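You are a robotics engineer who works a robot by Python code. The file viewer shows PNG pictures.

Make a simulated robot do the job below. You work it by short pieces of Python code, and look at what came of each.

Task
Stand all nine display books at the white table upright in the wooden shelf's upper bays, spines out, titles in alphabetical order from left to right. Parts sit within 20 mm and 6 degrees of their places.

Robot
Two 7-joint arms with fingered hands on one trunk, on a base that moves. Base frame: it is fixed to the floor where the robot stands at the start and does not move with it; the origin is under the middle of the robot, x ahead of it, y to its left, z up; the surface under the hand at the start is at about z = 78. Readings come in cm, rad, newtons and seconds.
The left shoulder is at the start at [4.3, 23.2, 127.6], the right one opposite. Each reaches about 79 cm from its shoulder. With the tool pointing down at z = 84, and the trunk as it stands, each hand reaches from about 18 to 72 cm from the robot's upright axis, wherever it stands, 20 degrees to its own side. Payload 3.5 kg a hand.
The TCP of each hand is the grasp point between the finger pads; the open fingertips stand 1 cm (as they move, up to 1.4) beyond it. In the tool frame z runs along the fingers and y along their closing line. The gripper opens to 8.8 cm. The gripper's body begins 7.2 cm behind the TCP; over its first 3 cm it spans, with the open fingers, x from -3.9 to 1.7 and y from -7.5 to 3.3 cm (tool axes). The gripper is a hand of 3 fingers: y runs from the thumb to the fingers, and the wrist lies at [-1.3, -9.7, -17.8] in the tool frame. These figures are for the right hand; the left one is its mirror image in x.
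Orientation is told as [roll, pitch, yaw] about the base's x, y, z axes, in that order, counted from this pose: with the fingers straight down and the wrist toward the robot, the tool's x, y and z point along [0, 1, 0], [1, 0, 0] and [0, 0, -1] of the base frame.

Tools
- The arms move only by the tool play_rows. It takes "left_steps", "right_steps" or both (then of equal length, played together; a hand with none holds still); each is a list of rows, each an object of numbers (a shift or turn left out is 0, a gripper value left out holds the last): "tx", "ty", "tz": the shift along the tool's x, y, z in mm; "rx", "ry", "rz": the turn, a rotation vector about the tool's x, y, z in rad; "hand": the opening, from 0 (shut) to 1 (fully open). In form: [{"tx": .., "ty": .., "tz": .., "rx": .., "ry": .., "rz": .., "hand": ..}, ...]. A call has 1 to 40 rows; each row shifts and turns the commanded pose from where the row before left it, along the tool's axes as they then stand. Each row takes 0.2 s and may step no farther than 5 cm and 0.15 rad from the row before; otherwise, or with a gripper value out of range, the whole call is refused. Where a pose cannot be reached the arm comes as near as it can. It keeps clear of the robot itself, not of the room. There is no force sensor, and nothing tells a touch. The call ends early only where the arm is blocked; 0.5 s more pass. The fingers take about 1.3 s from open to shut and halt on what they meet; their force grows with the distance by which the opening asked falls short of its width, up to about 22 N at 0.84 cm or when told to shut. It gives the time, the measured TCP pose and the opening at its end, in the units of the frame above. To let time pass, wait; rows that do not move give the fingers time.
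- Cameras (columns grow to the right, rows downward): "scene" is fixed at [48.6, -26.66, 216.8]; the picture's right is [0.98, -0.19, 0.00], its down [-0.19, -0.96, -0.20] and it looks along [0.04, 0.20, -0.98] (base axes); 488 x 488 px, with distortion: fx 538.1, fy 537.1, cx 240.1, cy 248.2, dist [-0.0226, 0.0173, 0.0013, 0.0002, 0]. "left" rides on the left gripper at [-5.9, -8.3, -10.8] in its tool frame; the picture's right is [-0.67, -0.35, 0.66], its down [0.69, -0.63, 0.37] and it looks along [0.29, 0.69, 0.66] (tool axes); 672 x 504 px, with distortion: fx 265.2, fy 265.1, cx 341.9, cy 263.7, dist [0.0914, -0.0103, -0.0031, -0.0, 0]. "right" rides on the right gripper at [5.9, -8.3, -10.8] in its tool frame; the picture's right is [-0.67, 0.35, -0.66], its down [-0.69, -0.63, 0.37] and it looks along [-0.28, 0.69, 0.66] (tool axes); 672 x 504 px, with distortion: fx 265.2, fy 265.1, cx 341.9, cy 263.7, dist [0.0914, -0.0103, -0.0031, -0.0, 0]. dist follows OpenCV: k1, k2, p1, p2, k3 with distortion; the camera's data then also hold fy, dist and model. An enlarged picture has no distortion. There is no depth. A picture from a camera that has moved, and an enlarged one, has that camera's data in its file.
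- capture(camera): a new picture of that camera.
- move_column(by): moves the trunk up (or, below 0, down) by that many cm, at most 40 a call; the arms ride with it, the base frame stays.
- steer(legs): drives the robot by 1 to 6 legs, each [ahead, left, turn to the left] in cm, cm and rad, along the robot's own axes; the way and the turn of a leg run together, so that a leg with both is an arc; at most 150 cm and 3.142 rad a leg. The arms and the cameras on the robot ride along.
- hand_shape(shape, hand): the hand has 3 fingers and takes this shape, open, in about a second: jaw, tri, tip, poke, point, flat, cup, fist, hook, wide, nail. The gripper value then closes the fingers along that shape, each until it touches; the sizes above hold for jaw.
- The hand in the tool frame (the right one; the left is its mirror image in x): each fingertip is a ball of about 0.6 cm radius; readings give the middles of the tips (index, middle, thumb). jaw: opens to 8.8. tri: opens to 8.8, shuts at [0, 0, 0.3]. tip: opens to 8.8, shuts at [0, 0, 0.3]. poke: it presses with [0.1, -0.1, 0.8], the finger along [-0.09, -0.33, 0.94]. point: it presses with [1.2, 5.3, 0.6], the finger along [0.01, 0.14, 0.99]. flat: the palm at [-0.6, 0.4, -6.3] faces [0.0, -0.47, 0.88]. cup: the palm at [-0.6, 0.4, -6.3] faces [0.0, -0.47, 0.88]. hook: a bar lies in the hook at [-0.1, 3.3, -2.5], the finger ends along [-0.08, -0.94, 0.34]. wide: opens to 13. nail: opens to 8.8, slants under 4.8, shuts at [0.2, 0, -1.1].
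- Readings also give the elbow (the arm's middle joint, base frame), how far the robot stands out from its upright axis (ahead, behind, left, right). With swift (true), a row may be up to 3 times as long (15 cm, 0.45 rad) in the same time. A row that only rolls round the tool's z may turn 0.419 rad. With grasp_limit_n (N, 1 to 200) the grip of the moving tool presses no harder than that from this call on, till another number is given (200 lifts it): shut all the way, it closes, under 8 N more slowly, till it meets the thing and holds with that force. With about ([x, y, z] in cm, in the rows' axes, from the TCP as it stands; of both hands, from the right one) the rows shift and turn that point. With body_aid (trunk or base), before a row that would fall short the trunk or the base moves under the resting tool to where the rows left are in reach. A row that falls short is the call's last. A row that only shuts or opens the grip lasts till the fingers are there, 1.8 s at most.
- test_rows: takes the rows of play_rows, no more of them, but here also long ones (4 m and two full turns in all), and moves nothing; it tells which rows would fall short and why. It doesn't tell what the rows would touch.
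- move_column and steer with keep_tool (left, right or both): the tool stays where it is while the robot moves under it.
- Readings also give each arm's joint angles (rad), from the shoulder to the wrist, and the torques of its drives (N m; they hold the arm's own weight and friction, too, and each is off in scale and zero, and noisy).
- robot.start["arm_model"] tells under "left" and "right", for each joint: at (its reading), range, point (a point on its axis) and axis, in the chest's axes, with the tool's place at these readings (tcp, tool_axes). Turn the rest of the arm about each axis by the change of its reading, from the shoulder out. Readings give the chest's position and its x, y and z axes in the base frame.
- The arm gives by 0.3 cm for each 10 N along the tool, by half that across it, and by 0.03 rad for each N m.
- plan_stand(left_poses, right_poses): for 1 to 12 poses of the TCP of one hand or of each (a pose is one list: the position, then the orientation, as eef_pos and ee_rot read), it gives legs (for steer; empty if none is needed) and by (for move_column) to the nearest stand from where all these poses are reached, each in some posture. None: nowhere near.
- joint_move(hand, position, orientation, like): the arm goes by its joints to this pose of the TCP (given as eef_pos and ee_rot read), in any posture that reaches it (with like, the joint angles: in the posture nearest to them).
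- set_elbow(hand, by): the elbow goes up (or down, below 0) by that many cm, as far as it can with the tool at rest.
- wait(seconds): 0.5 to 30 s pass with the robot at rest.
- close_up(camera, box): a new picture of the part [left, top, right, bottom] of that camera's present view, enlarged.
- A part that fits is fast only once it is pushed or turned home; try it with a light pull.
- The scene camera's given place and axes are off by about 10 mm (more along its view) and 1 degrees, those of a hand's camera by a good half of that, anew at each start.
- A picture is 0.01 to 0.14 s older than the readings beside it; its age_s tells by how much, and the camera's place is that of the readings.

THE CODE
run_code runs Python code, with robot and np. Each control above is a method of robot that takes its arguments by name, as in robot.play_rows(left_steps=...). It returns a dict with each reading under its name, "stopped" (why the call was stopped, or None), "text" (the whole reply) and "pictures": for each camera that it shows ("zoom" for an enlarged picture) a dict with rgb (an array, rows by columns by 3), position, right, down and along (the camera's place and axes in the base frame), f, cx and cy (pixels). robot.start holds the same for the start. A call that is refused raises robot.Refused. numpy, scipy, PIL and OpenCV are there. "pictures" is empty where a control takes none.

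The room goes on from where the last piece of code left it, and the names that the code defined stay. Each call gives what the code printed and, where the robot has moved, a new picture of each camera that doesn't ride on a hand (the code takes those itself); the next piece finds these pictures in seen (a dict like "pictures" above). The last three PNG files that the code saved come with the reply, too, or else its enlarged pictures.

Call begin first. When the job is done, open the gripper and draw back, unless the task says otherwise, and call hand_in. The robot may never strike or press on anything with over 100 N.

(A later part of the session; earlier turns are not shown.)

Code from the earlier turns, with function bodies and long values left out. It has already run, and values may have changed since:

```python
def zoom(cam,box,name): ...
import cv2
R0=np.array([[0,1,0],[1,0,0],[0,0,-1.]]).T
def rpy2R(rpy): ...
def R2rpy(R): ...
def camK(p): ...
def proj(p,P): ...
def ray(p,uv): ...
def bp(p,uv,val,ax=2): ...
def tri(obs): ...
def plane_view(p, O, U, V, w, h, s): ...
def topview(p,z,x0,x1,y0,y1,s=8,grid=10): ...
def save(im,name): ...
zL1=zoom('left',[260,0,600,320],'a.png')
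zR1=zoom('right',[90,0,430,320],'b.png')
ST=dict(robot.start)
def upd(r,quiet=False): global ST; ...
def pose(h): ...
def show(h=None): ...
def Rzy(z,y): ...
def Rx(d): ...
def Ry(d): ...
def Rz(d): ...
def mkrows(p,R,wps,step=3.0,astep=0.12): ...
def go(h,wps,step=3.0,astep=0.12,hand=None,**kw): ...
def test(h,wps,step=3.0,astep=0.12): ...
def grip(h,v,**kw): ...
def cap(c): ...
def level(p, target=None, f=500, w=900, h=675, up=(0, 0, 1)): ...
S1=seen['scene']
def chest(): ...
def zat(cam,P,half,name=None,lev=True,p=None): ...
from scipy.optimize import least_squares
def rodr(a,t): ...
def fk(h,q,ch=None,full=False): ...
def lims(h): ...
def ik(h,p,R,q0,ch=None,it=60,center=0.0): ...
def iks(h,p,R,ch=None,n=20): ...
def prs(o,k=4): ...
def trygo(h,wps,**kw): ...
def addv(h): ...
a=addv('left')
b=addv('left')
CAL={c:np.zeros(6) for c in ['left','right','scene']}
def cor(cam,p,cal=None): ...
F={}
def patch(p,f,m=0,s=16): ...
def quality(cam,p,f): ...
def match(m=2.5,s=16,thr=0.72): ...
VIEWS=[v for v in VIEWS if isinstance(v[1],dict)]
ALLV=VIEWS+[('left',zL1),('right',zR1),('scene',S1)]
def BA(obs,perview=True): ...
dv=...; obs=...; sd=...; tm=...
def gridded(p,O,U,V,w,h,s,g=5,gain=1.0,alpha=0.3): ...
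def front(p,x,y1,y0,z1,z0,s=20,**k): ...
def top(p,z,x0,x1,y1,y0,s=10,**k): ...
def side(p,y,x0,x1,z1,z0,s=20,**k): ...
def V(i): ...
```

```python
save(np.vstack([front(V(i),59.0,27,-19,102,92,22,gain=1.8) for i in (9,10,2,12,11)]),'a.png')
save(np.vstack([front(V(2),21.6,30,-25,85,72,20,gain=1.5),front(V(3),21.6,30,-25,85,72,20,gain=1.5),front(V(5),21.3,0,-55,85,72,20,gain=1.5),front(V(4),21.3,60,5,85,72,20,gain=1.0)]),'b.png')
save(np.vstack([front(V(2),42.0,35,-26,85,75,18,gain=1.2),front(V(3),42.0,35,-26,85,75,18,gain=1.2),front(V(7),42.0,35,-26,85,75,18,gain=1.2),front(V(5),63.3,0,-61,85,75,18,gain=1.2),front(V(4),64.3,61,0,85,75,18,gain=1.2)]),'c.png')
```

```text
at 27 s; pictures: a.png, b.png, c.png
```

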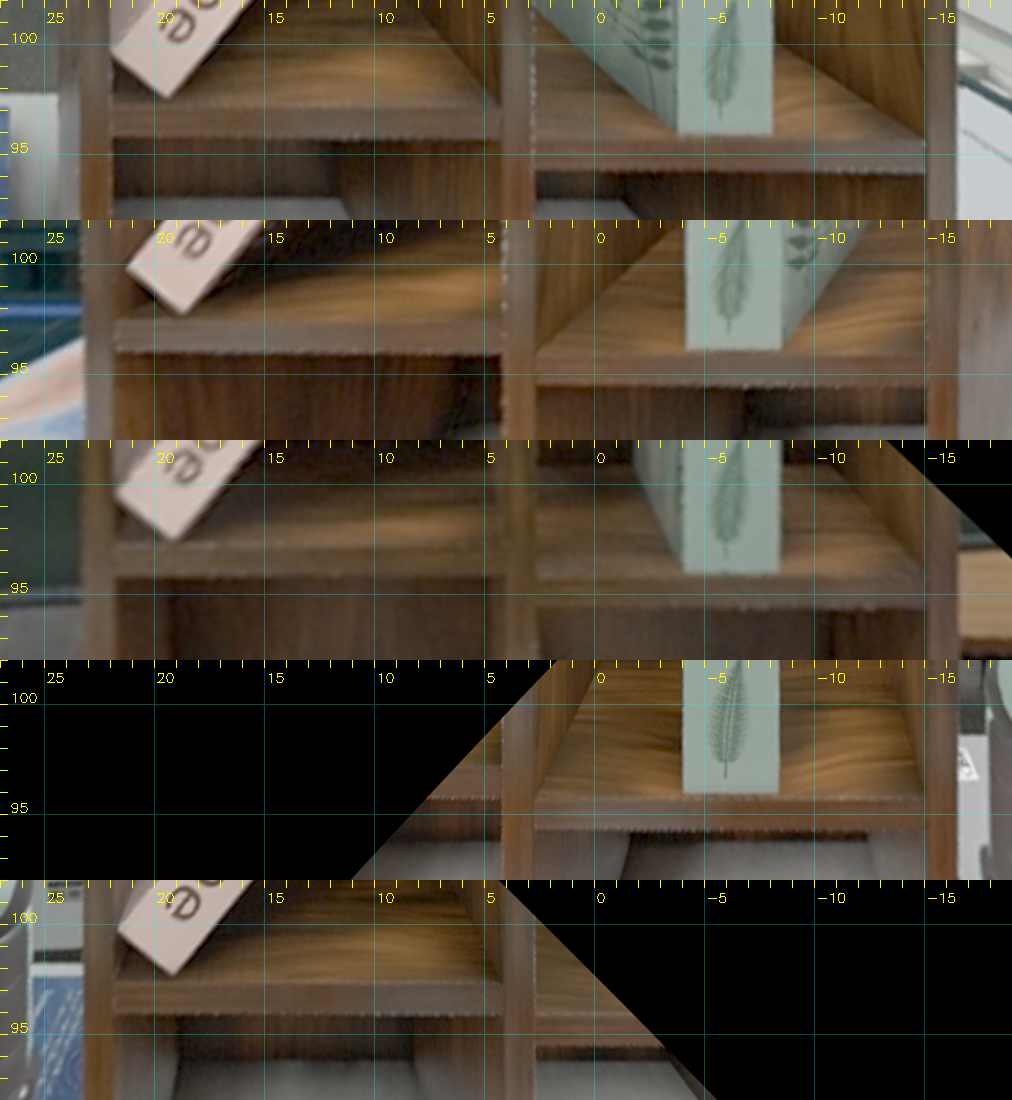

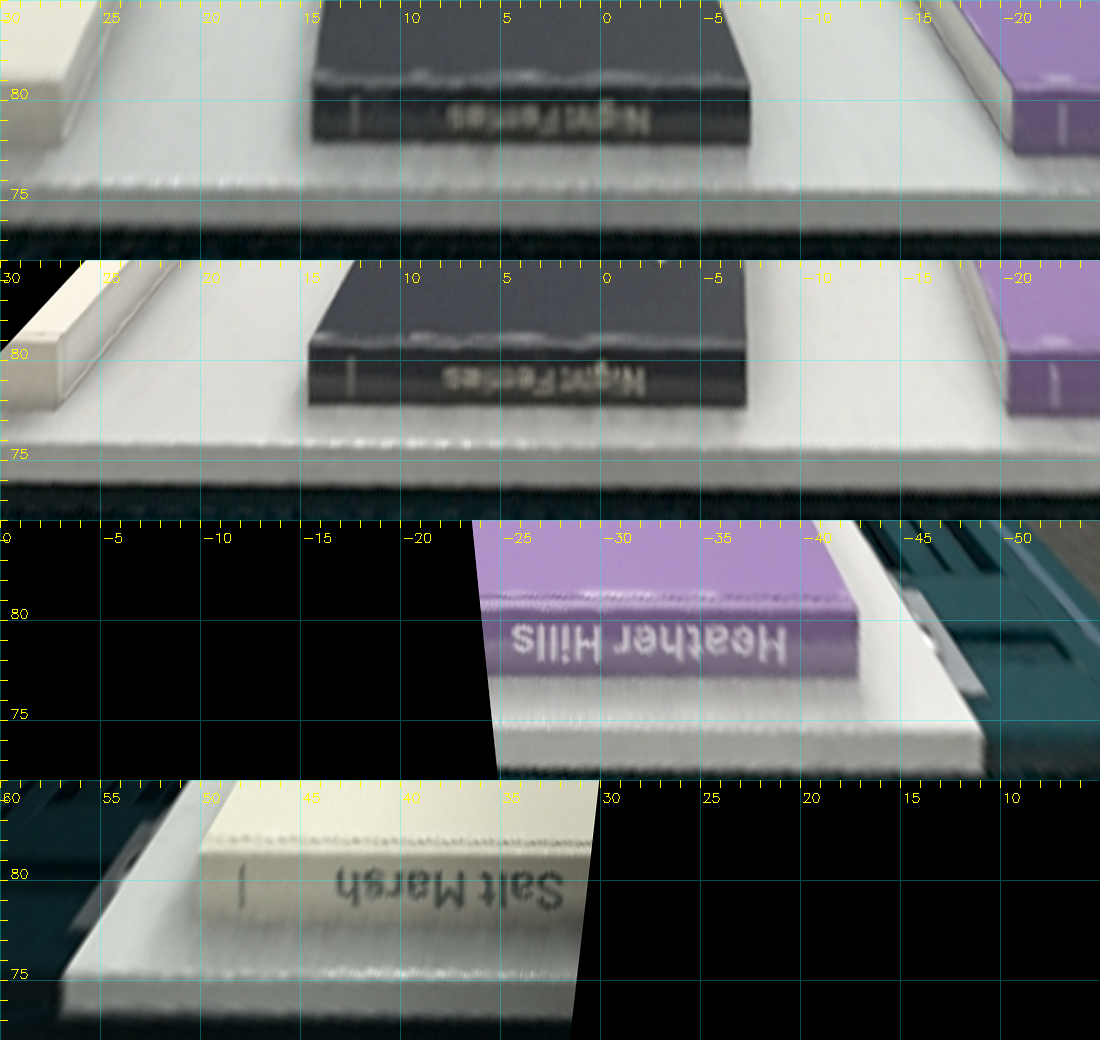

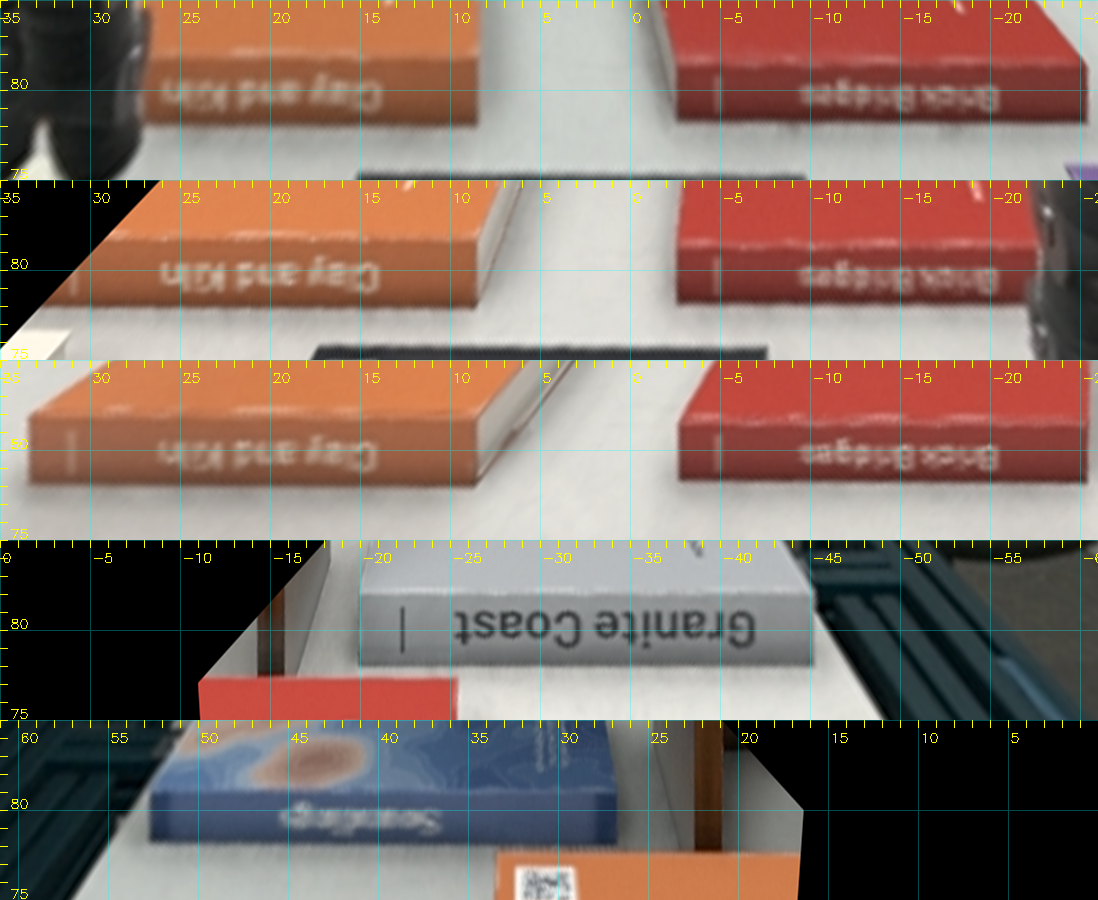

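```python
ZT=78.15; XE=20.0; XS=58.9; ZL=97.3; ZR=95.8
BK=dict(red=[14.5,3.25,22.7],orange=[15.3,3.9,24.9],ferns=[16.5,4.35,25.8],grey=[16.2,4.0,25.2],purple=[14.8,3.3,22.2],black=[14.2,3.0,21.8],cream=[14.8,3.5,23.4],blue=[14.5,2.9,25.8],town=[15.5,3.25,23.7])
trygo('left',[([28,32,124],Rz(-5)@Ry(-15)@R0)],step=4)
trygo('right',[([28,-18,116],R0)],step=4)
show()
RP=Rzy([1,0,0],[0,1,0]); RF=Rzy([1,0,0],[0,0,1])
ch=chest()
ch2=(np.array([-6,15,112.]),Ry(8))
for p,R in [([63.5,12.9,107.8],Rx(39.2)@RP),([63.5,12.9,110.5],RP),([44,12.9,110.5],RP),([44,-13,108.5],RP),([58,-13,108.5],RP)]:
    print(p);prs(iks('right',p,R,ch2,12),3)
print('now');prs(iks('right',[38,-12,114],Rx(39.2)@RP,ch,20),5)
```

```text
left p [ 27.97  32.08 124.08] z [ 0.259 -0.022 -0.966] y [ 0.962 -0.084  0.26 ] gap 8.76 jaw q [ 1.23  2.07 -0.7   2.33 -1.85  1.1  -2.64] elb [-9.26, 51.34, 134.77]
right p [ 27.88 -17.88 116.11] z [ 0.002  0.006 -1.   ] y [ 1.    -0.007  0.002] gap 8.76 jaw q [ 1.54  1.35 -0.97  2.38 -2.4   1.88 -2.34] elb [11.06, -46.92, 130.3]
base [-11.68, -0.1, 0.003] chest [-12.7, 0.17, 121.74] trunk [-28.6, 16.8] t 30.2
[63.5, 12.9, 107.8]
   m 0.91 [ 1.37  0.66 -1.25  1.39  1.9   0.8  -1.99] elb [ 28. -18. 107.]
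   m 0.71 [ 1.01  0.36 -0.55  1.38 -1.04 -0.26  0.87] elb [ 24. -13.  95.]
   m 0.59 [ 0.95  0.24 -0.38  1.37 -0.74 -0.13  0.33] elb [ 23. -10.  93.]
[63.5, 12.9, 110.5]
   m 0.99 [ 1.39  0.72 -1.02  1.48  0.28 -0.43 -0.25] elb [ 28. -19. 109.]
   m 0.89 [ 1.2   0.54 -0.64  1.47  0.62 -0.54 -0.89] elb [ 27. -16. 102.]
   m 0.41 [ 2.02  0.75 -2.02  1.48  2.4   0.64 -2.15] elb [ 28. -15. 124.]
[44, 12.9, 110.5]
   m 0.17 [ 0.86  0.5  -0.53  2.29  0.52 -1.22 -0.56] elb [ 21. -18.  93.]
   m 0.15 [ 1.36  0.96 -1.12  2.32  0.29 -1.15  0.25] elb [ 25. -25. 110.]
[44, -13, 108.5]
   m 0.29 [-0.51  2.13  0.3   2.17 -1.17 -0.69  1.76] elb [  5. -35. 125.]
   m 0.24 [ 0.16  1.47 -0.02  2.22  0.81 -0.09 -0.86] elb [  2. -39. 108.]
   m 0.24 [ 0.17  1.54 -0.07  2.22 -0.29 -0.07  0.26] elb [  3. -39. 110.]
[58, -13, 108.5]
   m 0.78 [ 0.7   0.6   0.18  1.68  1.59 -1.01 -1.82] elb [ 17. -24.  93.]
   m 0.77 [ 0.8   1.21 -0.49  1.69 -1.22  0.25  0.89] elb [ 14. -34. 105.]
   m 0.76 [ 0.95  1.34 -0.76  1.7  -0.24  0.12  0.1 ] elb [ 14. -35. 110.]
now
   m 0.26 [ 0.23  0.32 -0.25  2.21  0.4  -0.31 -0.82] elb [ -1. -32.  93.]
   m 0.25 [ 0.29  0.52 -0.38  2.21 -0.32 -0.32  0.04] elb [  1. -37.  96.]
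   m 0.25 [ 0.38  0.7  -0.52  2.22 -0.69 -0.46  0.6 ] elb [  3. -41. 100.]
   m 0.23 [ 0.73  1.05 -0.99  2.24 -0.79 -0.94  1.25] elb [  9. -47. 111.]
   m 0.02 [ 0.27  0.48 -0.35  2.21  2.8   0.3   2.87] elb [  0. -36.  96.]
at 30 s; pictures: scene
```

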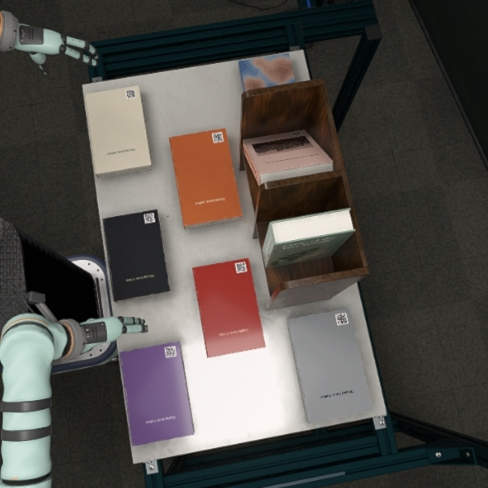

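```python
RT=Rx(39.2)@RP
r=upd(robot.joint_move(hand='right',position=[38,-14,112],orientation=list(map(float,R2rpy(RT))),like=[0.3,0.55,-0.38,2.2,0.3,-0.4,-0.7]))
show()
upd(robot.move_column(by=-6))
upd(robot.steer(legs=[[4,18,0]]))
show()
def capc(c): return cor(c,cap(c))
a=capc('right');b=capc('left')
save(np.hstack([a['rgb'],b['rgb']]),'a.png')
```

```text
Traceback (most recent call last):
  File "code20", line 3, in <module>
    r=upd(robot.joint_move(hand='right',position=[38,-14,112],orientation=list(map(float,R2rpy(RT))),like=[0.3,0.55,-0.38,2.2,0.3,-0.4,-0.7]))
          ~~~~~~~~~~~~~~~~^^^^^^^^^^^^^^^^^^^^^^^^^^^^^^^^^^^^^^^^^^^^^^^^^^^^^^^^^^^^^^^^^^^^^^^^^^^^^^^^^^^^^^^^^^^^^^^^^^^^^^^^^^^^^^^^^^^
Refused: it found no way there; nothing moved
at 30 s; pictures: scene
```

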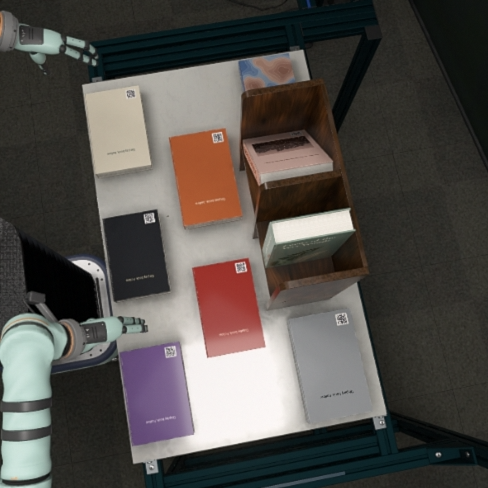

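```python
q0=np.array(ST['right_joint angles'])
q1,e,a=ik('right',np.array([38,-14,112.]),RT,[0.3,0.55,-0.38,2.2,0.3,-0.4,-0.7]);print(q1,e,a)
for t in np.linspace(0,1,9):
    p,R,pts,ax=fk('right',q0+(q1-q0)*t,full=True);print(round(t,2),p.round(0),R[:,2].round(2),R[:,1].round(2),pts[3].round(0),pts[5].round(0))
print(test('right',[([40,-14,112],RT)]))
print(test('right',[([40,-18,116],Rzy([1,0,-1],[1,0,1])),([40,-14,112],RT)]))
print(test('right',[([38,-22,112],Rzy([0,0,-1],[1,1,0])),([40,-14,112],RT)]))
```

```text
[ 0.18766165  0.42282664 -0.26242856  2.17737225  0.25947426 -0.18196869 -0.66843461] 2.654821280145828e-05 1.4606537694159738e-06
0.0 [ 28. -18. 116.] [ 0.    0.01 -1.  ] [ 1.   -0.01  0.  ] [ 11. -47. 131.] [ 18. -19. 134.]
0.12 [ 23. -11. 113.] [-0.32  0.3  -0.9 ] [ 0.95  0.12 -0.3 ] [ 13. -46. 126.] [ 19. -18. 131.]
0.25 [ 17.  -4. 113.] [-0.6   0.56 -0.57] [ 0.78  0.26 -0.57] [ 14. -45. 121.] [ 20. -18. 128.]
0.38 [ 14.   0. 118.] [-0.7   0.71 -0.06] [ 0.5   0.44 -0.74] [ 14. -44. 116.] [ 21. -17. 125.]
0.5 [ 15.   1. 124.] [-0.53  0.7   0.48] [ 0.16  0.64 -0.75] [ 13. -43. 111.] [ 22. -18. 122.]
0.62 [ 20.  -0. 128.] [-0.1   0.54  0.83] [-0.15  0.82 -0.55] [ 11. -41. 106.] [ 22. -18. 119.]
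0.75 [ 28.  -5. 128.] [0.43 0.3  0.85] [-0.31  0.93 -0.17] [  7. -40. 101.] [ 22. -19. 115.]
0.88 [ 35. -10. 122.] [0.85 0.08 0.52] [-0.26  0.92  0.28] [  3. -38.  97.] [ 22. -21. 111.]
1.0 [ 38. -14. 112.] [ 1.  0. -0.] [0.   0.77 0.63] [ -2. -35.  94.] [ 20. -22. 107.]
right hand would fall short: row 5, 6, 7, 8, 9, 10, 11, 12, 13, 14, 15 (row 5: joint 4, 5 at its end (1 is at the shoulder); short by 0.4 cm and 0.07 rad; another posture of the arm reaches the last pose; with body_aid the robot looks for a place from which the rows are in reach)
right fingertips at the last pose, as now bent (base frame): [[40.2, -10.0, 114.6], [40.3, -10.8, 115.7], [40.1, -18.0, 108.7]]
right hand would fall short: row 4, 5, 6, 7, 8, 9, 10, 11, 12, 13, 14, 15, 16, 17 (row 4: joint 5 at its end (1 is at the shoulder); short by 0.4 cm and 0.035 rad; another posture of the arm reaches the last pose; with body_aid the robot looks for a place from which the rows are in reach)
right fingertips at the last pose, as now bent (base frame): [[40.2, -10.0, 114.6], [40.3, -10.8, 115.7], [40.1, -18.0, 108.7]]
right hand would fall short: row 6, 7, 13, 14, 15, 16, 17, 18, 19, 20, 21 (row 6: joint 7 at its end (1 is at the shoulder); short by 1.3 cm and 0.087 rad; another posture of the arm reaches the last pose; with body_aid the robot looks for a place from which the rows are in reach)
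right fingertips at the last pose, as now bent (base frame): [[40.2, -10.0, 114.5], [40.3, -10.8, 115.7], [40.1, -18.0, 108.7]]
at 30 s; pictures: scene
```

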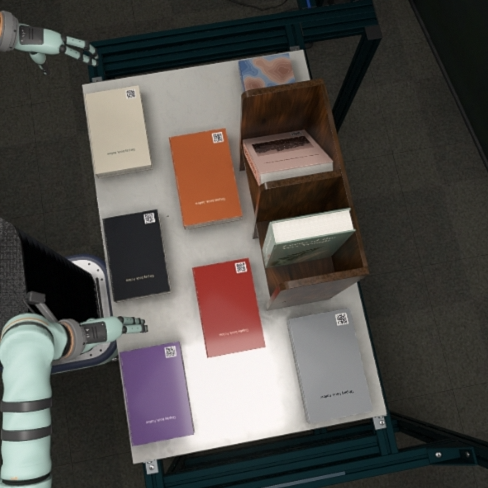

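```python
def jm(h,q):
    p,R=fk(h,q)
    return upd(robot.joint_move(hand=h,position=list(map(float,p)),orientation=list(map(float,R2rpy(R))),like=list(map(float,q))))
def jpath(h,qs,n=4):
    q0=np.array(ST[h+'_joint angles'])
    for q1 in qs:
        q1=np.array(q1)
        for t in np.linspace(0,1,n+1)[1:]:
            p,R,pts,ax=fk(h,q0+(q1-q0)*t,full=True);print(p.round(0),R[:,2].round(2),R[:,1].round(2),pts[3].round(0),pts[5].round(0))
        q0=q1;print()
qs=[[1.0,1.1,-0.7,2.2,-2.3,0.9,-2.2],[0.6,0.9,-0.45,2.2,-1.3,0.5,-1.7],[0.4,0.7,-0.35,2.2,-0.4,0.2,-1.1],q1]
jpath('right',qs)
```

```text
[ 30. -14. 115.] [ 0.02  0.15 -0.99] [0.99 0.13 0.04] [ 12. -47. 128.] [ 20. -19. 132.]
[ 31. -10. 115.] [ 0.03  0.32 -0.95] [0.96 0.24 0.11] [ 13. -46. 124.] [ 21. -20. 130.]
[ 32.  -8. 114.] [ 0.03  0.49 -0.87] [0.93 0.3  0.2 ] [ 13. -46. 121.] [ 23. -20. 127.]
[ 33.  -5. 115.] [ 0.03  0.66 -0.75] [0.91 0.3  0.3 ] [ 12. -46. 117.] [ 24. -21. 125.]

[ 30.  -3. 115.] [-0.19  0.82 -0.53] [0.95 0.28 0.1 ] [ 12. -46. 114.] [ 24. -21. 123.]
[ 28.  -2. 117.] [-0.33  0.92 -0.22] [ 0.94  0.31 -0.12] [ 11. -46. 112.] [ 24. -22. 121.]
[ 27.  -2. 120.] [-0.36  0.93  0.13] [ 0.87  0.38 -0.31] [  9. -45. 109.] [ 24. -23. 119.]
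[ 27.  -4. 122.] [-0.27  0.84  0.46] [ 0.74  0.49 -0.46] [  8. -45. 107.] [ 24. -23. 117.]

[ 28.  -5. 124.] [-0.12  0.7   0.7 ] [ 0.55  0.64 -0.54] [  7. -44. 105.] [ 23. -23. 116.]
[ 29.  -7. 125.] [0.09 0.52 0.85] [ 0.33  0.79 -0.52] [  6. -43. 103.] [ 23. -23. 115.]
[ 31.  -9. 125.] [0.33 0.35 0.88] [ 0.11  0.91 -0.4 ] [  5. -42. 102.] [ 23. -23. 114.]
[ 33. -10. 124.] [0.57 0.19 0.8 ] [-0.07  0.98 -0.19] [  4. -42. 100.] [ 22. -23. 112.]

[ 35. -12. 122.] [0.75 0.08 0.66] [-0.12  0.99  0.02] [  2. -40.  98.] [ 22. -23. 111.]
[ 36. -13. 119.] [ 0.89 -0.    0.46] [-0.13  0.96  0.24] [  1. -39.  97.] [ 21. -23. 110.]
[ 38. -14. 116.] [ 0.97 -0.03  0.23] [-0.08  0.89  0.45] [ -1. -37.  95.] [ 21. -23. 108.]
[ 38. -14. 112.] [ 1.  0. -0.] [0.   0.77 0.63] [ -2. -35.  94.] [ 20. -22. 107.]
at 30 s; pictures: none, as the robot has not moved
```

```python
for q in qs:
    jm('right',q);print(ST['right_joint angles'])
upd(robot.move_column(by=-6))
show()
upd(robot.steer(legs=[[4,18,0]]))
show()
def capc(c): return cor(c,cap(c))
a=capc('right');b=capc('left')
save(np.hstack([a['rgb'],b['rgb']]),'a.png')
```

```text
[1.014, 1.107, -0.71, 2.213, -2.314, 0.909, -2.176]
Traceback (most recent call last):
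  File "code23", line 3, in <module>
    jm('right',q);print(ST['right_joint angles'])
    ~~^^^^^^^^^^^
  File "code22", line 4, in jm
    return upd(robot.joint_move(hand=h,position=list(map(float,p)),orientation=list(map(float,R2rpy(R))),like=list(map(float,q))))
               ~~~~~~~~~~~~~~~~^^^^^^^^^^^^^^^^^^^^^^^^^^^^^^^^^^^^^^^^^^^^^^^^^^^^^^^^^^^^^^^^^^^^^^^^^^^^^^^^^^^^^^^^^^^^^^^^^^
Refused: it found no way there; nothing moved
at 32 s; pictures: scene
```

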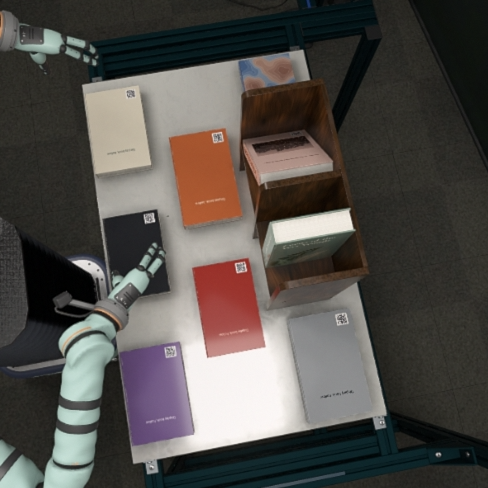

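```python
show('right')
def wps_from_q(h,qs,n=3):
    q0=np.array(ST[h+'_joint angles']);out=[]
    for q1 in qs:
        q1=np.array(q1)
        for t in np.linspace(0,1,n+1)[1:]: out.append(fk(h,q0+(q1-q0)*t))
        q0=q1
    return out
w=wps_from_q('right',qs[1:])
print(len(mkrows(*pose('right'),w)))
print(test('right',w))
print(test('right',w[:3]))
print(test('right',[([38,-14,112],RT)]))
print(test('right',[([38,-10,116],RP),([38,-14,112],RT)]))
```

```text
right p [ 33.27  -5.51 114.73] z [ 0.034  0.652 -0.757] y [0.907 0.299 0.297] gap 8.76 jaw q [ 1.01  1.11 -0.71  2.21 -2.31  0.91 -2.18] elb [12.97, -46.23, 117.62]
base [-11.69, -0.1, 0.003] chest [-12.52, 0.11, 121.82] trunk [-29.1, 16.3] t 31.7
42
every row is in reach
right fingertips at the last pose, as now bent (base frame): [[38.4, -9.9, 114.9], [38.5, -10.7, 116.0], [38.3, -17.9, 108.9]]
every row is in reach
right fingertips at the last pose, as now bent (base frame): [[30.9, -1.5, 120.4], [30.1, -1.1, 119.3], [23.3, -6.4, 124.4]]
right hand would fall short: row 6, 7, 8, 9, 10, 11, 12, 13, 14, 15, 16 (row 6: joint 5 at its end (1 is at the shoulder); short by 0.5 cm and 0.105 rad; another posture of the arm reaches the last pose; with body_aid the robot looks for a place from which the rows are in reach)
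right fingertips at the last pose, as now bent (base frame): [[38.2, -9.8, 114.8], [38.3, -10.7, 115.9], [38.1, -17.8, 108.9]]
right hand would fall short: row 10, 11, 12, 13, 14, 15, 16, 17, 18, 19, 20, 21, 22, 23, 24, 25 (row 10: joint 5, 7 at its end (1 is at the shoulder); short by 0.1 cm and 0.07 rad; another posture of the arm reaches the last pose; with body_aid the robot looks for a place from which the rows are in reach)
right fingertips at the last pose, as now bent (base frame): [[38.2, -9.8, 114.8], [38.3, -10.7, 115.9], [38.1, -17.8, 108.8]]
at 32 s; pictures: scene
```

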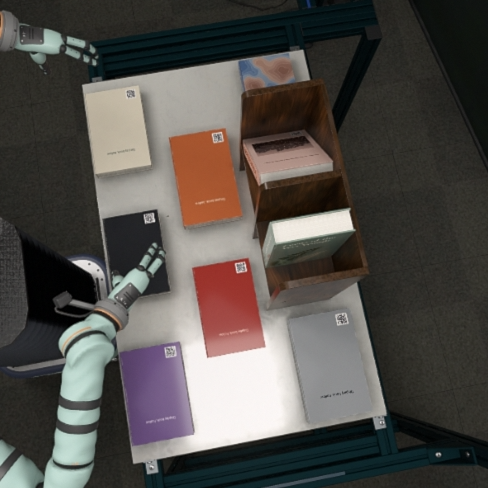

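```python
go('right',w)
show('right')
upd(robot.move_column(by=-6))
upd(robot.steer(legs=[[4,18,0]]))
show()
def capc(c): return cor(c,cap(c))
a=capc('right');b=capc('left')
save(np.hstack([a['rgb'],b['rgb']]),'a.png')
```

```text
right p [ 38.21 -13.86 112.06] z [ 1.     0.005 -0.002] y [-0.002  0.771  0.637] gap 8.76 jaw q [ 0.23  0.55 -0.35  2.19 -0.46 -0.23  0.16] elb [-0.91, -38.51, 96.09]
base [-11.68, -0.1, 0.003] chest [-12.61, 0.04, 121.53] trunk [-29.1, 16.3] t 41.4
left p [ 32.1   50.14 118.1 ] z [ 0.255 -0.024 -0.967] y [ 0.963 -0.083  0.256] gap 8.76 jaw q [ 1.    2.31 -0.5   2.35 -1.6   0.86 -2.63] elb [-7.42, 65.94, 132.85]
right p [ 42.25   4.   106.06] z [ 1.     0.005 -0.002] y [-0.002  0.773  0.635] gap 8.76 jaw q [ 0.23  0.53 -0.3   2.26 -0.28 -0.24 -0.04] elb [3.65, -20.29, 88.71]
base [-7.63, 17.75, 0.005] chest [-6.74, 18.11, 115.52] trunk [-23.1, 22.3] t 44.7
at 45 s; pictures: scene, a.png
```

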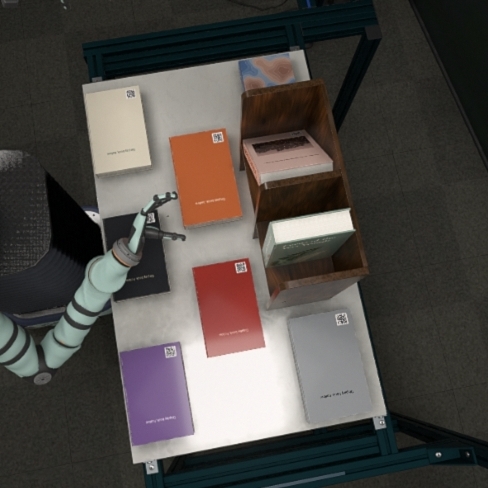

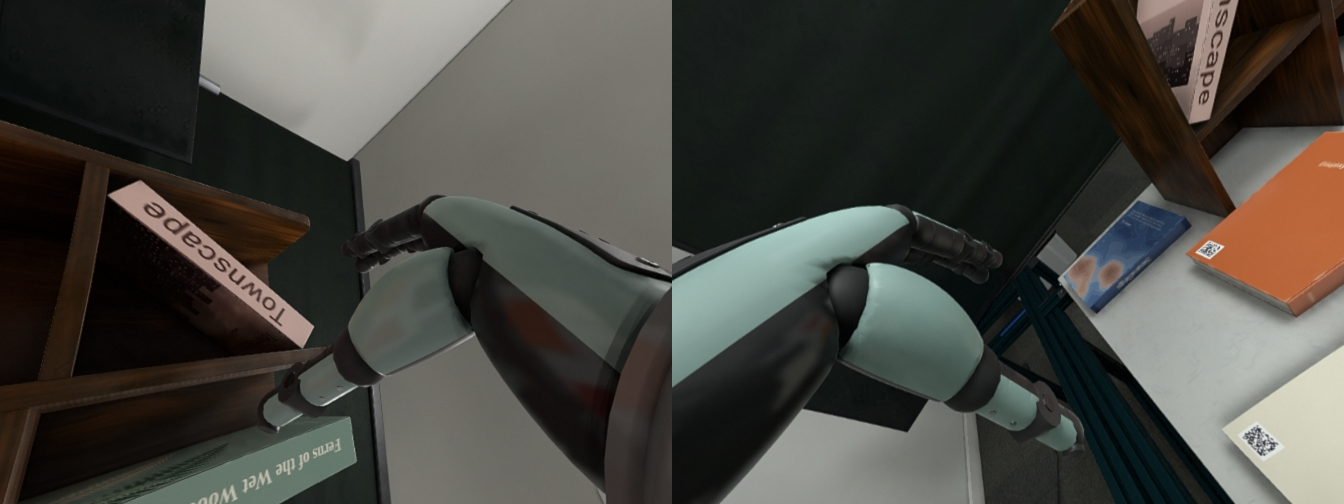

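```python
upd(robot.set_elbow(hand='right',by=10))
trygo('left',[([34,38,120],Rz(-18)@Ry(-28)@R0)],step=4)
trygo('right',[([52,12.9,107.8],RT)],step=3)
show()
def boxpts(c,R,d):
    # c: centre of spine face, R: columns depth, left-normal, up
    return np.array([c+R@np.array([i*d[0],j*d[1]/2,k*d[2]/2]) for i in (0,1) for j in (-1,1) for k in (-1,1)])
EDG=[(0,1),(2,3),(4,5),(6,7),(0,2),(1,3),(4,6),(5,7),(0,4),(1,5),(2,6),(3,7)]
def drawline(im,p,A,B,col,sc=1):
    uv=proj(p,np.linspace(A,B,25))
    for u,v in zip(uv[:-1],uv[1:]):
        if u[0]>-5e3 and v[0]>-5e3 and np.abs(u).max()<5e3 and np.abs(v).max()<5e3:
            cv2.line(im,tuple(np.round(((u+.5)*sc-.5)*8).astype(int)),tuple(np.round(((v+.5)*sc-.5)*8).astype(int)),col,1,cv2.LINE_AA,3)
def visedges(p,c,R,d):
    o=R.T@(np.array(p['position'])-c)
    vis={(0,0):o[0]<0,(0,1):o[0]>d[0],(1,0):o[1]<-d[1]/2,(1,1):o[1]>d[1]/2,(2,0):o[2]<-d[2]/2,(2,1):o[2]>d[2]/2}
    bits=lambda i:((i>>2)&1,(i>>1)&1,i&1)
    return [(a,b) for a,b in EDG if any(vis[(k,bits(a)[k])] for k in range(3) if bits(a)[k]==bits(b)[k])]
YW=[23.25,21.85,4.12,2.68,-15.22,-16.65]
def shelf_lines():
    L=[((XS,y,ZT),(XS,y,119)) for y in YW]
    L+=[((XS,YW[1],z),(XS,YW[2],z)) for z in (ZL,ZL-1.42)]+[((XS,YW[3],z),(XS,YW[4],z)) for z in (ZR,ZR-1.42)]
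    return L
def overlay(p,books=(),sc=1.0,gain=1.4,shelf=True,tips=None):
    im=cv2.resize(p['rgb'],None,fx=sc,fy=sc,interpolation=cv2.INTER_CUBIC)
    im=(255*(im/255.)**(1/gain)).astype(np.uint8).copy()
    if shelf:
        for A,B in shelf_lines(): drawline(im,p,A,B,(0,255,255),sc)
    for c,R,d in books:
        P=boxpts(np.array(c),R,d)
        for a,b in visedges(p,np.array(c),R,d): drawline(im,p,P[a],P[b],(0,255,0),sc)
    if tips:
        P,R=pose(tips)
        for t in ST[tips+'_fingertips']:
            u=proj(p,P+R@np.array(t))[0];cv2.circle(im,tuple(np.round(u*sc).astype(int)),3,(255,0,0),-1)
    return im
POS=dict(town=(np.array([59.5,12.9,107.8]),Rx(39.2)),ferns=(np.array([59.2,-6.25,ZR+12.9]),np.eye(3)))
def bks(*n): return [(POS[k][0],POS[k][1],BK[k]) for k in (n or POS)]
a=capc('right');b=capc('left')
save(overlay(a,bks(),1.5,tips='right'),'a.png');save(overlay(b,bks(),1.5,tips='right'),'b.png')
```

```text
left p [ 33.88  37.83 120.03] z [ 0.447 -0.147 -0.882] y [ 0.841 -0.268  0.471] gap 8.76 jaw q [ 0.38  2.19  0.28  2.43 -2.02  0.75 -2.11] elb [-0.86, 65.96, 133.49]
right p [ 52.11  12.76 107.74] z [ 1.     0.001 -0.001] y [-0.     0.776  0.63 ] gap 8.76 jaw q [ 0.84  0.67 -0.81  1.89 -0.79 -0.67  0.96] elb [19.37, -19.97, 98.22]
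base [-7.63, 17.73, 0.003] chest [-6.62, 17.92, 115.44] trunk [-23.1, 22.3] t 49.7
at 50 s; pictures: scene, a.png, b.png
```

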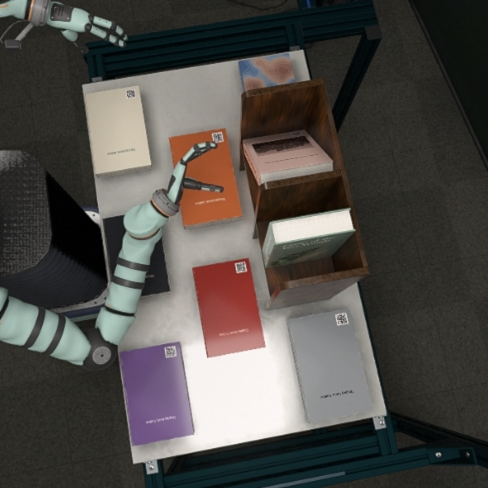

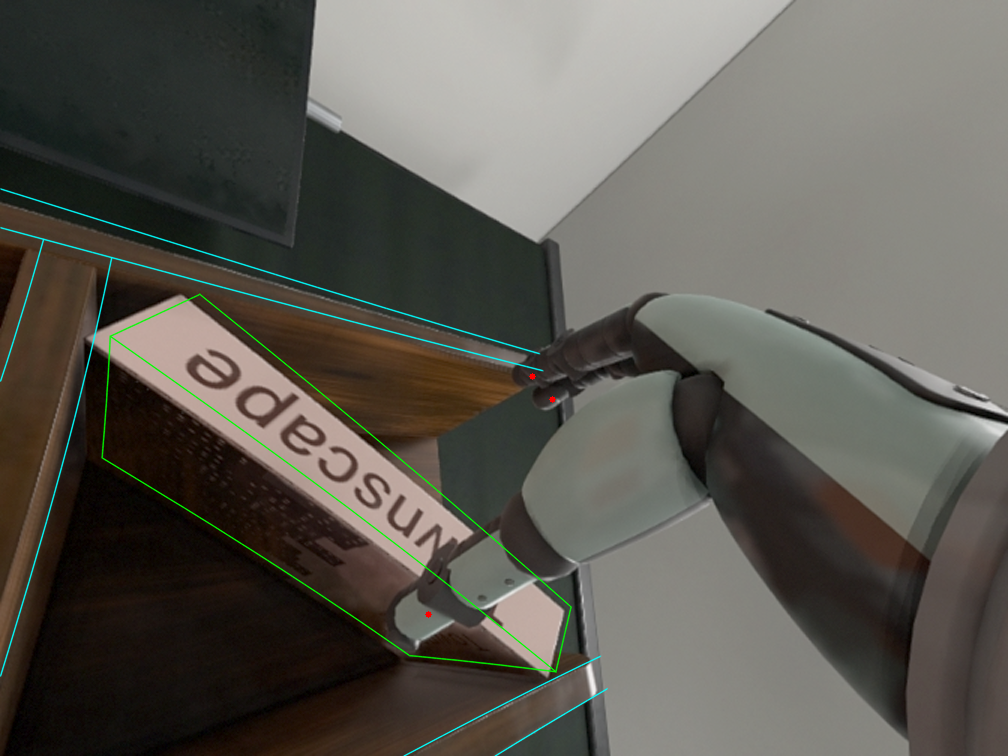

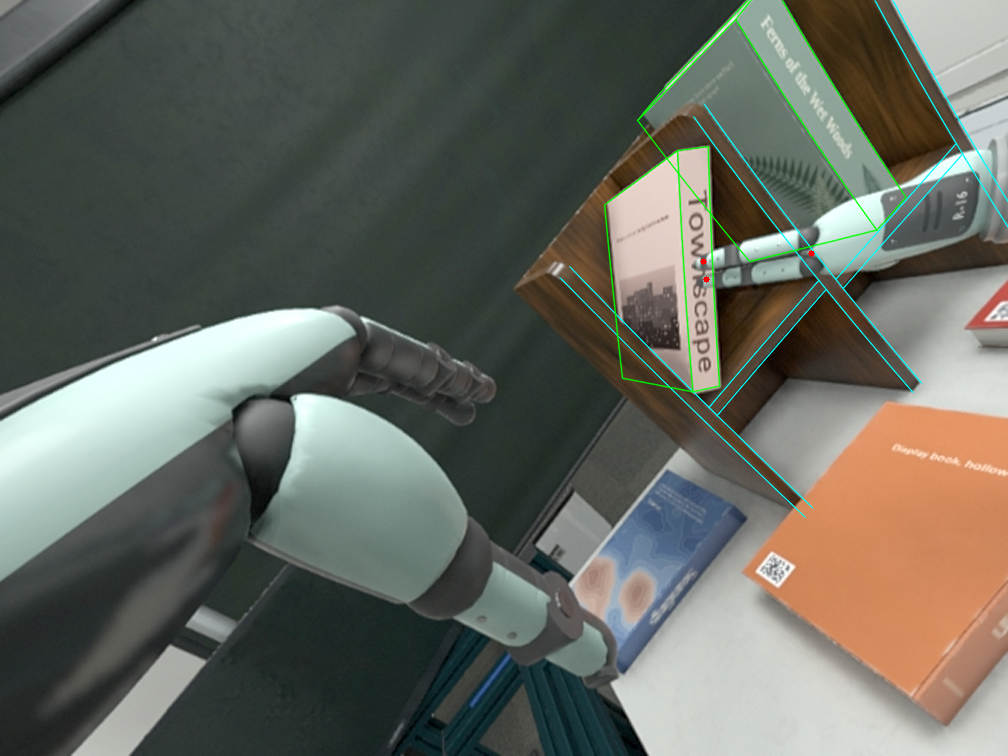

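```python
def addv(h):
    p=cap(h);ALLV.append((h,p));return p
addv('right');addv('left')
ims=[]
for p,R in [([48,4,110],RP),([48,-10,110],RP),([45,-6,108],Rx(70)@RP),([46,4,112],Ry(25)@Rz(-20)@RP)]:
    trygo('right',[(p,R)],step=3);ims.append(overlay(cor('right',addv('right')),bks(),1.0));print(ST['right_joint angles'],ST['right_elbow'])
save(np.vstack([np.hstack(ims[:2]),np.hstack(ims[2:])]),'a.png')
OLD={k:v.copy() for k,v in CAL.items()}
for n in ['leaf','fern','ape','town']: F[n]['ref']=14
for it in range(2):
    obs,tm=match(m=1.2,thr=0.8);dv,sd=BA(obs)
for c in CAL: print(c,CAL[c].round(4))
print(sd[:18].round(3));print(dv[15:].round(3))
for n in F: print(n,F[n]['P'].round(2),[o[1] for o in obs if o[0]==n and o[1]>15])
```

```text
[1.18, 1.309, -1.127, 2.229, -0.136, -0.646, 0.401] [16.49, -30.6, 115.24]
[0.461, 1.477, -0.372, 2.07, -0.885, -0.033, 0.799] [5.65, -35.32, 112.4]
[0.176, 0.269, 0.042, 2.124, -0.81, 0.084, 0.702] [1.9, -13.97, 86.17]
[1.405, 1.162, -0.96, 2.265, 1.065, -1.417, 0.215] [20.82, -26.61, 117.92]
rms 1.1125828951191694 med 0.21351974896238093 114
rms 3.0249137295527593 med 0.24996365979536492 119
left [ 0.0147  0.0201 -0.0001 -0.0158 -0.2793  0.9814]
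right [-0.0059 -0.0057  0.      0.7353  0.2869  0.4815]
scene [-0.0009  0.0099 -0.0126  0.1739  0.2425 -0.5021]
[0.001 0.001 0.001 0.086 0.089 0.086 0.001 0.001 0.001 0.078 0.071 0.063 0.004 0.005 0.002 0.712 0.549 0.23 ]
[[-0.     0.    -0.     0.001  0.002 -0.001]
 [ 0.    -0.     0.    -0.004 -0.014 -0.003]
 [-0.002 -0.001 -0.     0.004  0.036  0.129]
 [-0.    -0.    -0.    -0.044 -0.011  0.067]
 [-0.001  0.001 -0.     0.088  0.066  0.067]
 [ 0.001  0.001  0.     0.13  -0.124 -0.545]
 [-0.001 -0.002 -0.001  0.023  0.053 -0.064]]
qcream [34.52 47.9  81.78] []
qorange [55.78 29.79 82.09] [17, 21]
qblack [33.83 12.51 81.27] []
qred [53.34 -4.77 81.45] []
qpurple [ 32.69 -22.34  81.53] []
qgrey [ 76.46 -22.35  82.24] []
tcream [29.29 32.3  81.69] []
torange [49.54 13.15 83.08] [21]
tblack [28.56 -3.17 81.31] []
tred [ 49.36 -20.45  81.43] []
tpurple [ 29.69 -37.88  81.45] []
tgrey [ 68.88 -41.59  82.23] []
leaf [ 59.41  -6.3  100.45] [19, 20, 21]
fern [ 59.53  -5.88 115.03] [17, 20]
ape [ 59.72  18.41 101.73] [16, 18, 19, 21]
town [ 59.75   9.91 112.01] [18]
at 60 s; pictures: scene, a.png
```

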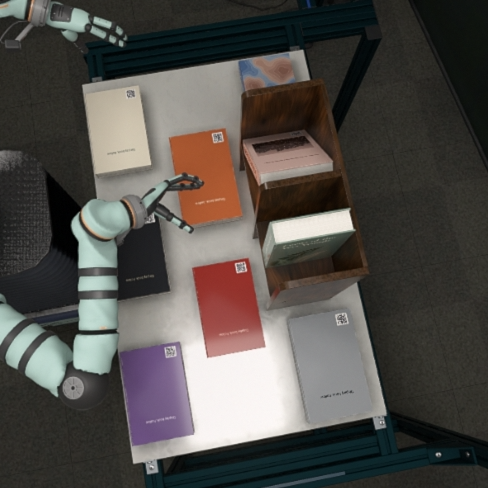

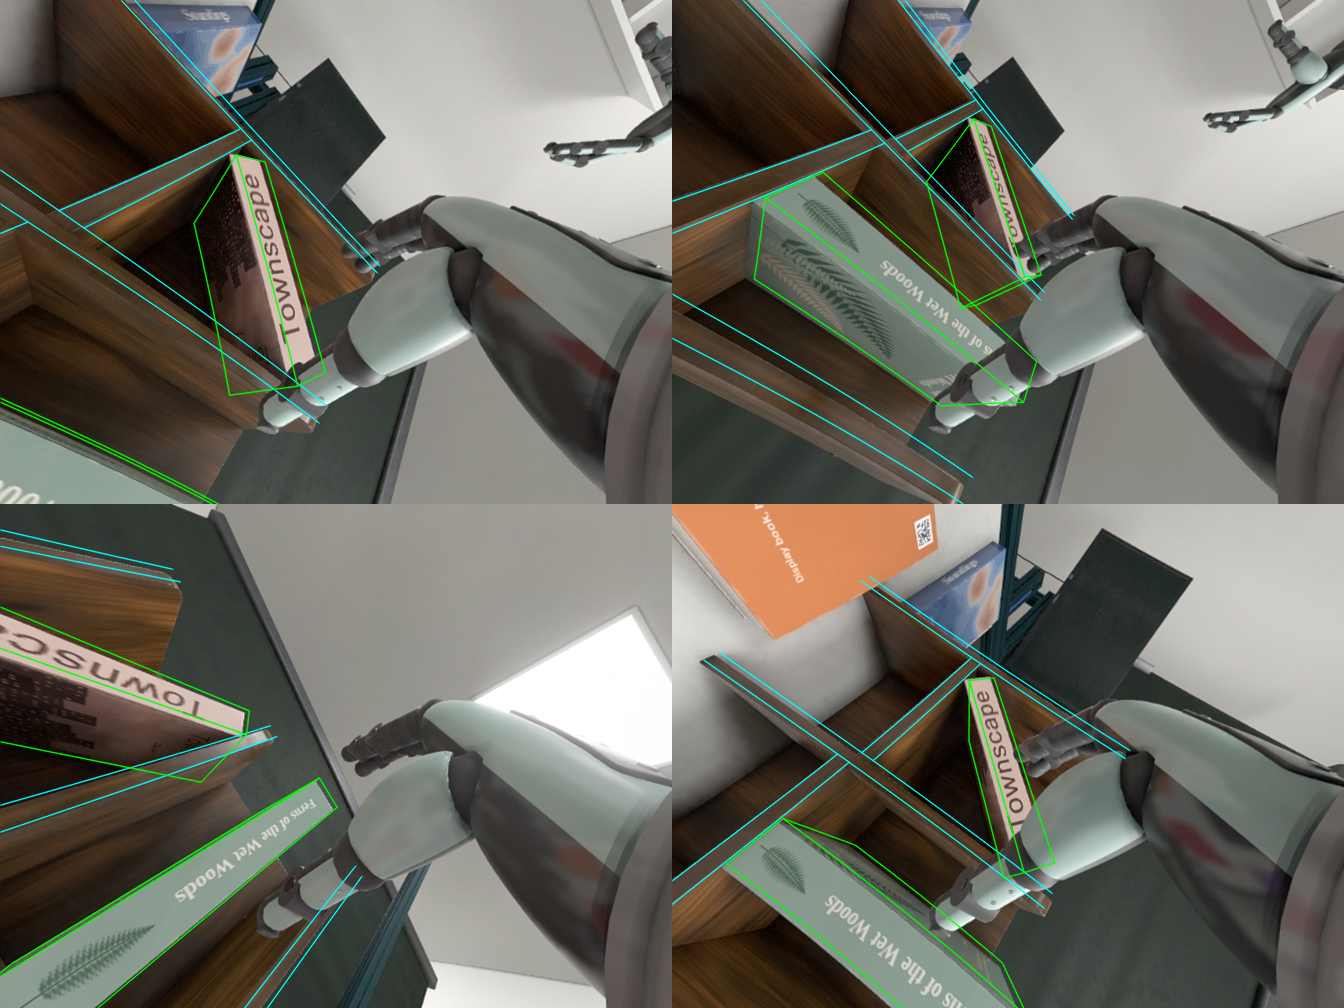

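```python
def resid(obs,dv):
    out=[]
    for n,i,uv,m in obs:
        c,p=ALLV[i];out.append(np.linalg.norm(proj(cor(c,p,{c:CAL[c]+dv[i]}),F[n]['P'])[0]-uv)/(p['f']/265 if c!='scene' else 1))
    return np.array(out)
F['torange']['P']=np.array([50.2,13.0,82.08]);F['torange']['ref']=9;F['qorange']['ref']=9;F['qorange']['P']=np.array([55.6,29.8,82.08])
F['qred']['ref']=12;F['tred']['ref']=10;F['qblack']['ref']=11;F['tcream']['ref']=4
for it in range(2):
    obs,tm=match(m=1.2,thr=0.8);dv,sd=BA(obs)
    rr=resid(obs,dv);print([(o[0],o[1],round(x,1)) for o,x in zip(obs,rr) if x>0.7])
    obs=[o for o,x in zip(obs,rr) if x<0.9];dv,sd=BA(obs)
for c in CAL: print(c,CAL[c].round(4))
print(sd[:18].round(3));print(dv.round(3))
for n in F: print(n,F[n]['P'].round(2),[o[1] for o in obs if o[0]==n and o[1]>15])
save(np.vstack([tm[:,:880],tm[:,880:]]),'a.png')
```

```text
rms 0.43493558710079555 med 0.19379239283609967 128
[('fern', 20, np.float64(0.9))]
rms 0.43493634727614594 med 0.19379161132220987 128
rms 0.9368629009373137 med 0.23120303410290088 128
[('torange', 10, np.float64(3.2)), ('fern', 20, np.float64(1.0))]
rms 0.35210888711612615 med 0.21195301176302495 126
left [ 0.0151  0.0205  0.0005  0.0442 -0.3047  0.931 ]
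right [-0.0065 -0.0042  0.0003  0.631   0.339   0.4469]
scene [ 0.0002  0.0105 -0.0113 -0.0084  0.4854 -0.3309]
[0.001 0.001 0.001 0.085 0.09  0.081 0.001 0.001 0.001 0.074 0.067 0.059 0.004 0.005 0.002 0.696 0.553 0.226]
[[-0.     0.001 -0.     0.051  0.018 -0.052]
 [ 0.     0.     0.     0.024  0.004 -0.006]
 [-0.     0.    -0.    -0.014  0.052 -0.081]
 [ 0.001  0.    -0.     0.006 -0.015 -0.053]
 [-0.     0.     0.     0.005  0.01  -0.053]
 [ 0.001  0.001  0.001  0.058 -0.055  0.021]
 [-0.001  0.     0.001  0.012  0.059  0.022]
 [-0.001 -0.     0.001 -0.034  0.017 -0.072]
 [-0.    -0.     0.002  0.015  0.003  0.137]
 [ 0.002 -0.001 -0.002 -0.052 -0.098  0.046]
 [-0.001 -0.    -0.001 -0.119  0.007  0.054]
 [-0.     0.     0.     0.018 -0.007 -0.036]
 [ 0.001 -0.     0.     0.054 -0.026  0.026]
 [ 0.001 -0.    -0.    -0.016 -0.049 -0.014]
 [-0.    -0.001 -0.    -0.081  0.01   0.053]
 [ 0.     0.    -0.    -0.     0.003 -0.001]
 [ 0.     0.001  0.     0.065 -0.02   0.041]
 [-0.    -0.    -0.    -0.019 -0.003  0.069]
 [ 0.     0.    -0.     0.002 -0.064  0.05 ]
 [-0.     0.001  0.     0.146 -0.001  0.078]
 [-0.001 -0.001 -0.    -0.099  0.111 -0.186]
 [-0.    -0.    -0.001 -0.01   0.052 -0.058]]
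qcream [34.5  47.73 81.76] []
qorange [55.93 29.5  82.15] [17, 21]
qblack [33.73 12.35 81.28] []
qred [53.42 -4.75 81.49] []
qpurple [ 32.26 -22.43  81.57] []
qgrey [ 76.26 -22.46  82.31] []
tcream [29.23 32.07 81.68] []
torange [50.57 12.63 82.14] [17]
tblack [28.24 -3.35 81.32] []
tred [ 49.12 -20.51  81.48] []
tpurple [ 29.6  -37.86  81.51] []
tgrey [ 68.33 -41.69  82.24] []
leaf [ 59.31  -6.21 100.23] [19, 20, 21]
fern [ 59.26  -5.73 114.84] [17]
ape [ 59.61  18.57 101.35] [16, 18, 19, 21]
town [ 59.65  10.   111.7 ] [18]
at 60 s; pictures: a.png
```

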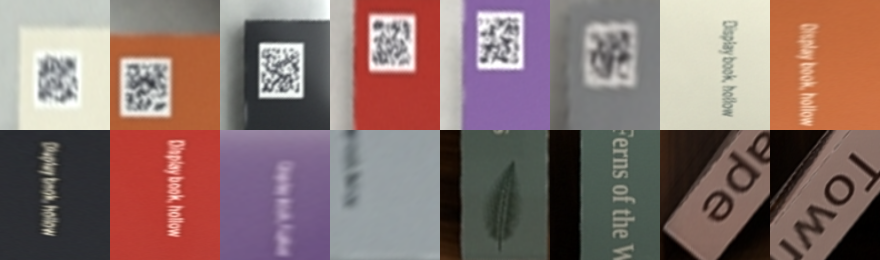

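```python
save(np.vstack([front(V(i),59.1,27,-19,102,92,22,gain=1.8) for i in (9,10,17,18,19,21)]),'a.png')
save(np.hstack([front(V(i),59.6,25,1,122,94,22,gain=1.5) for i in (17,18)]),'b.png')
```

```text
at 60 s; pictures: a.png, b.png
```

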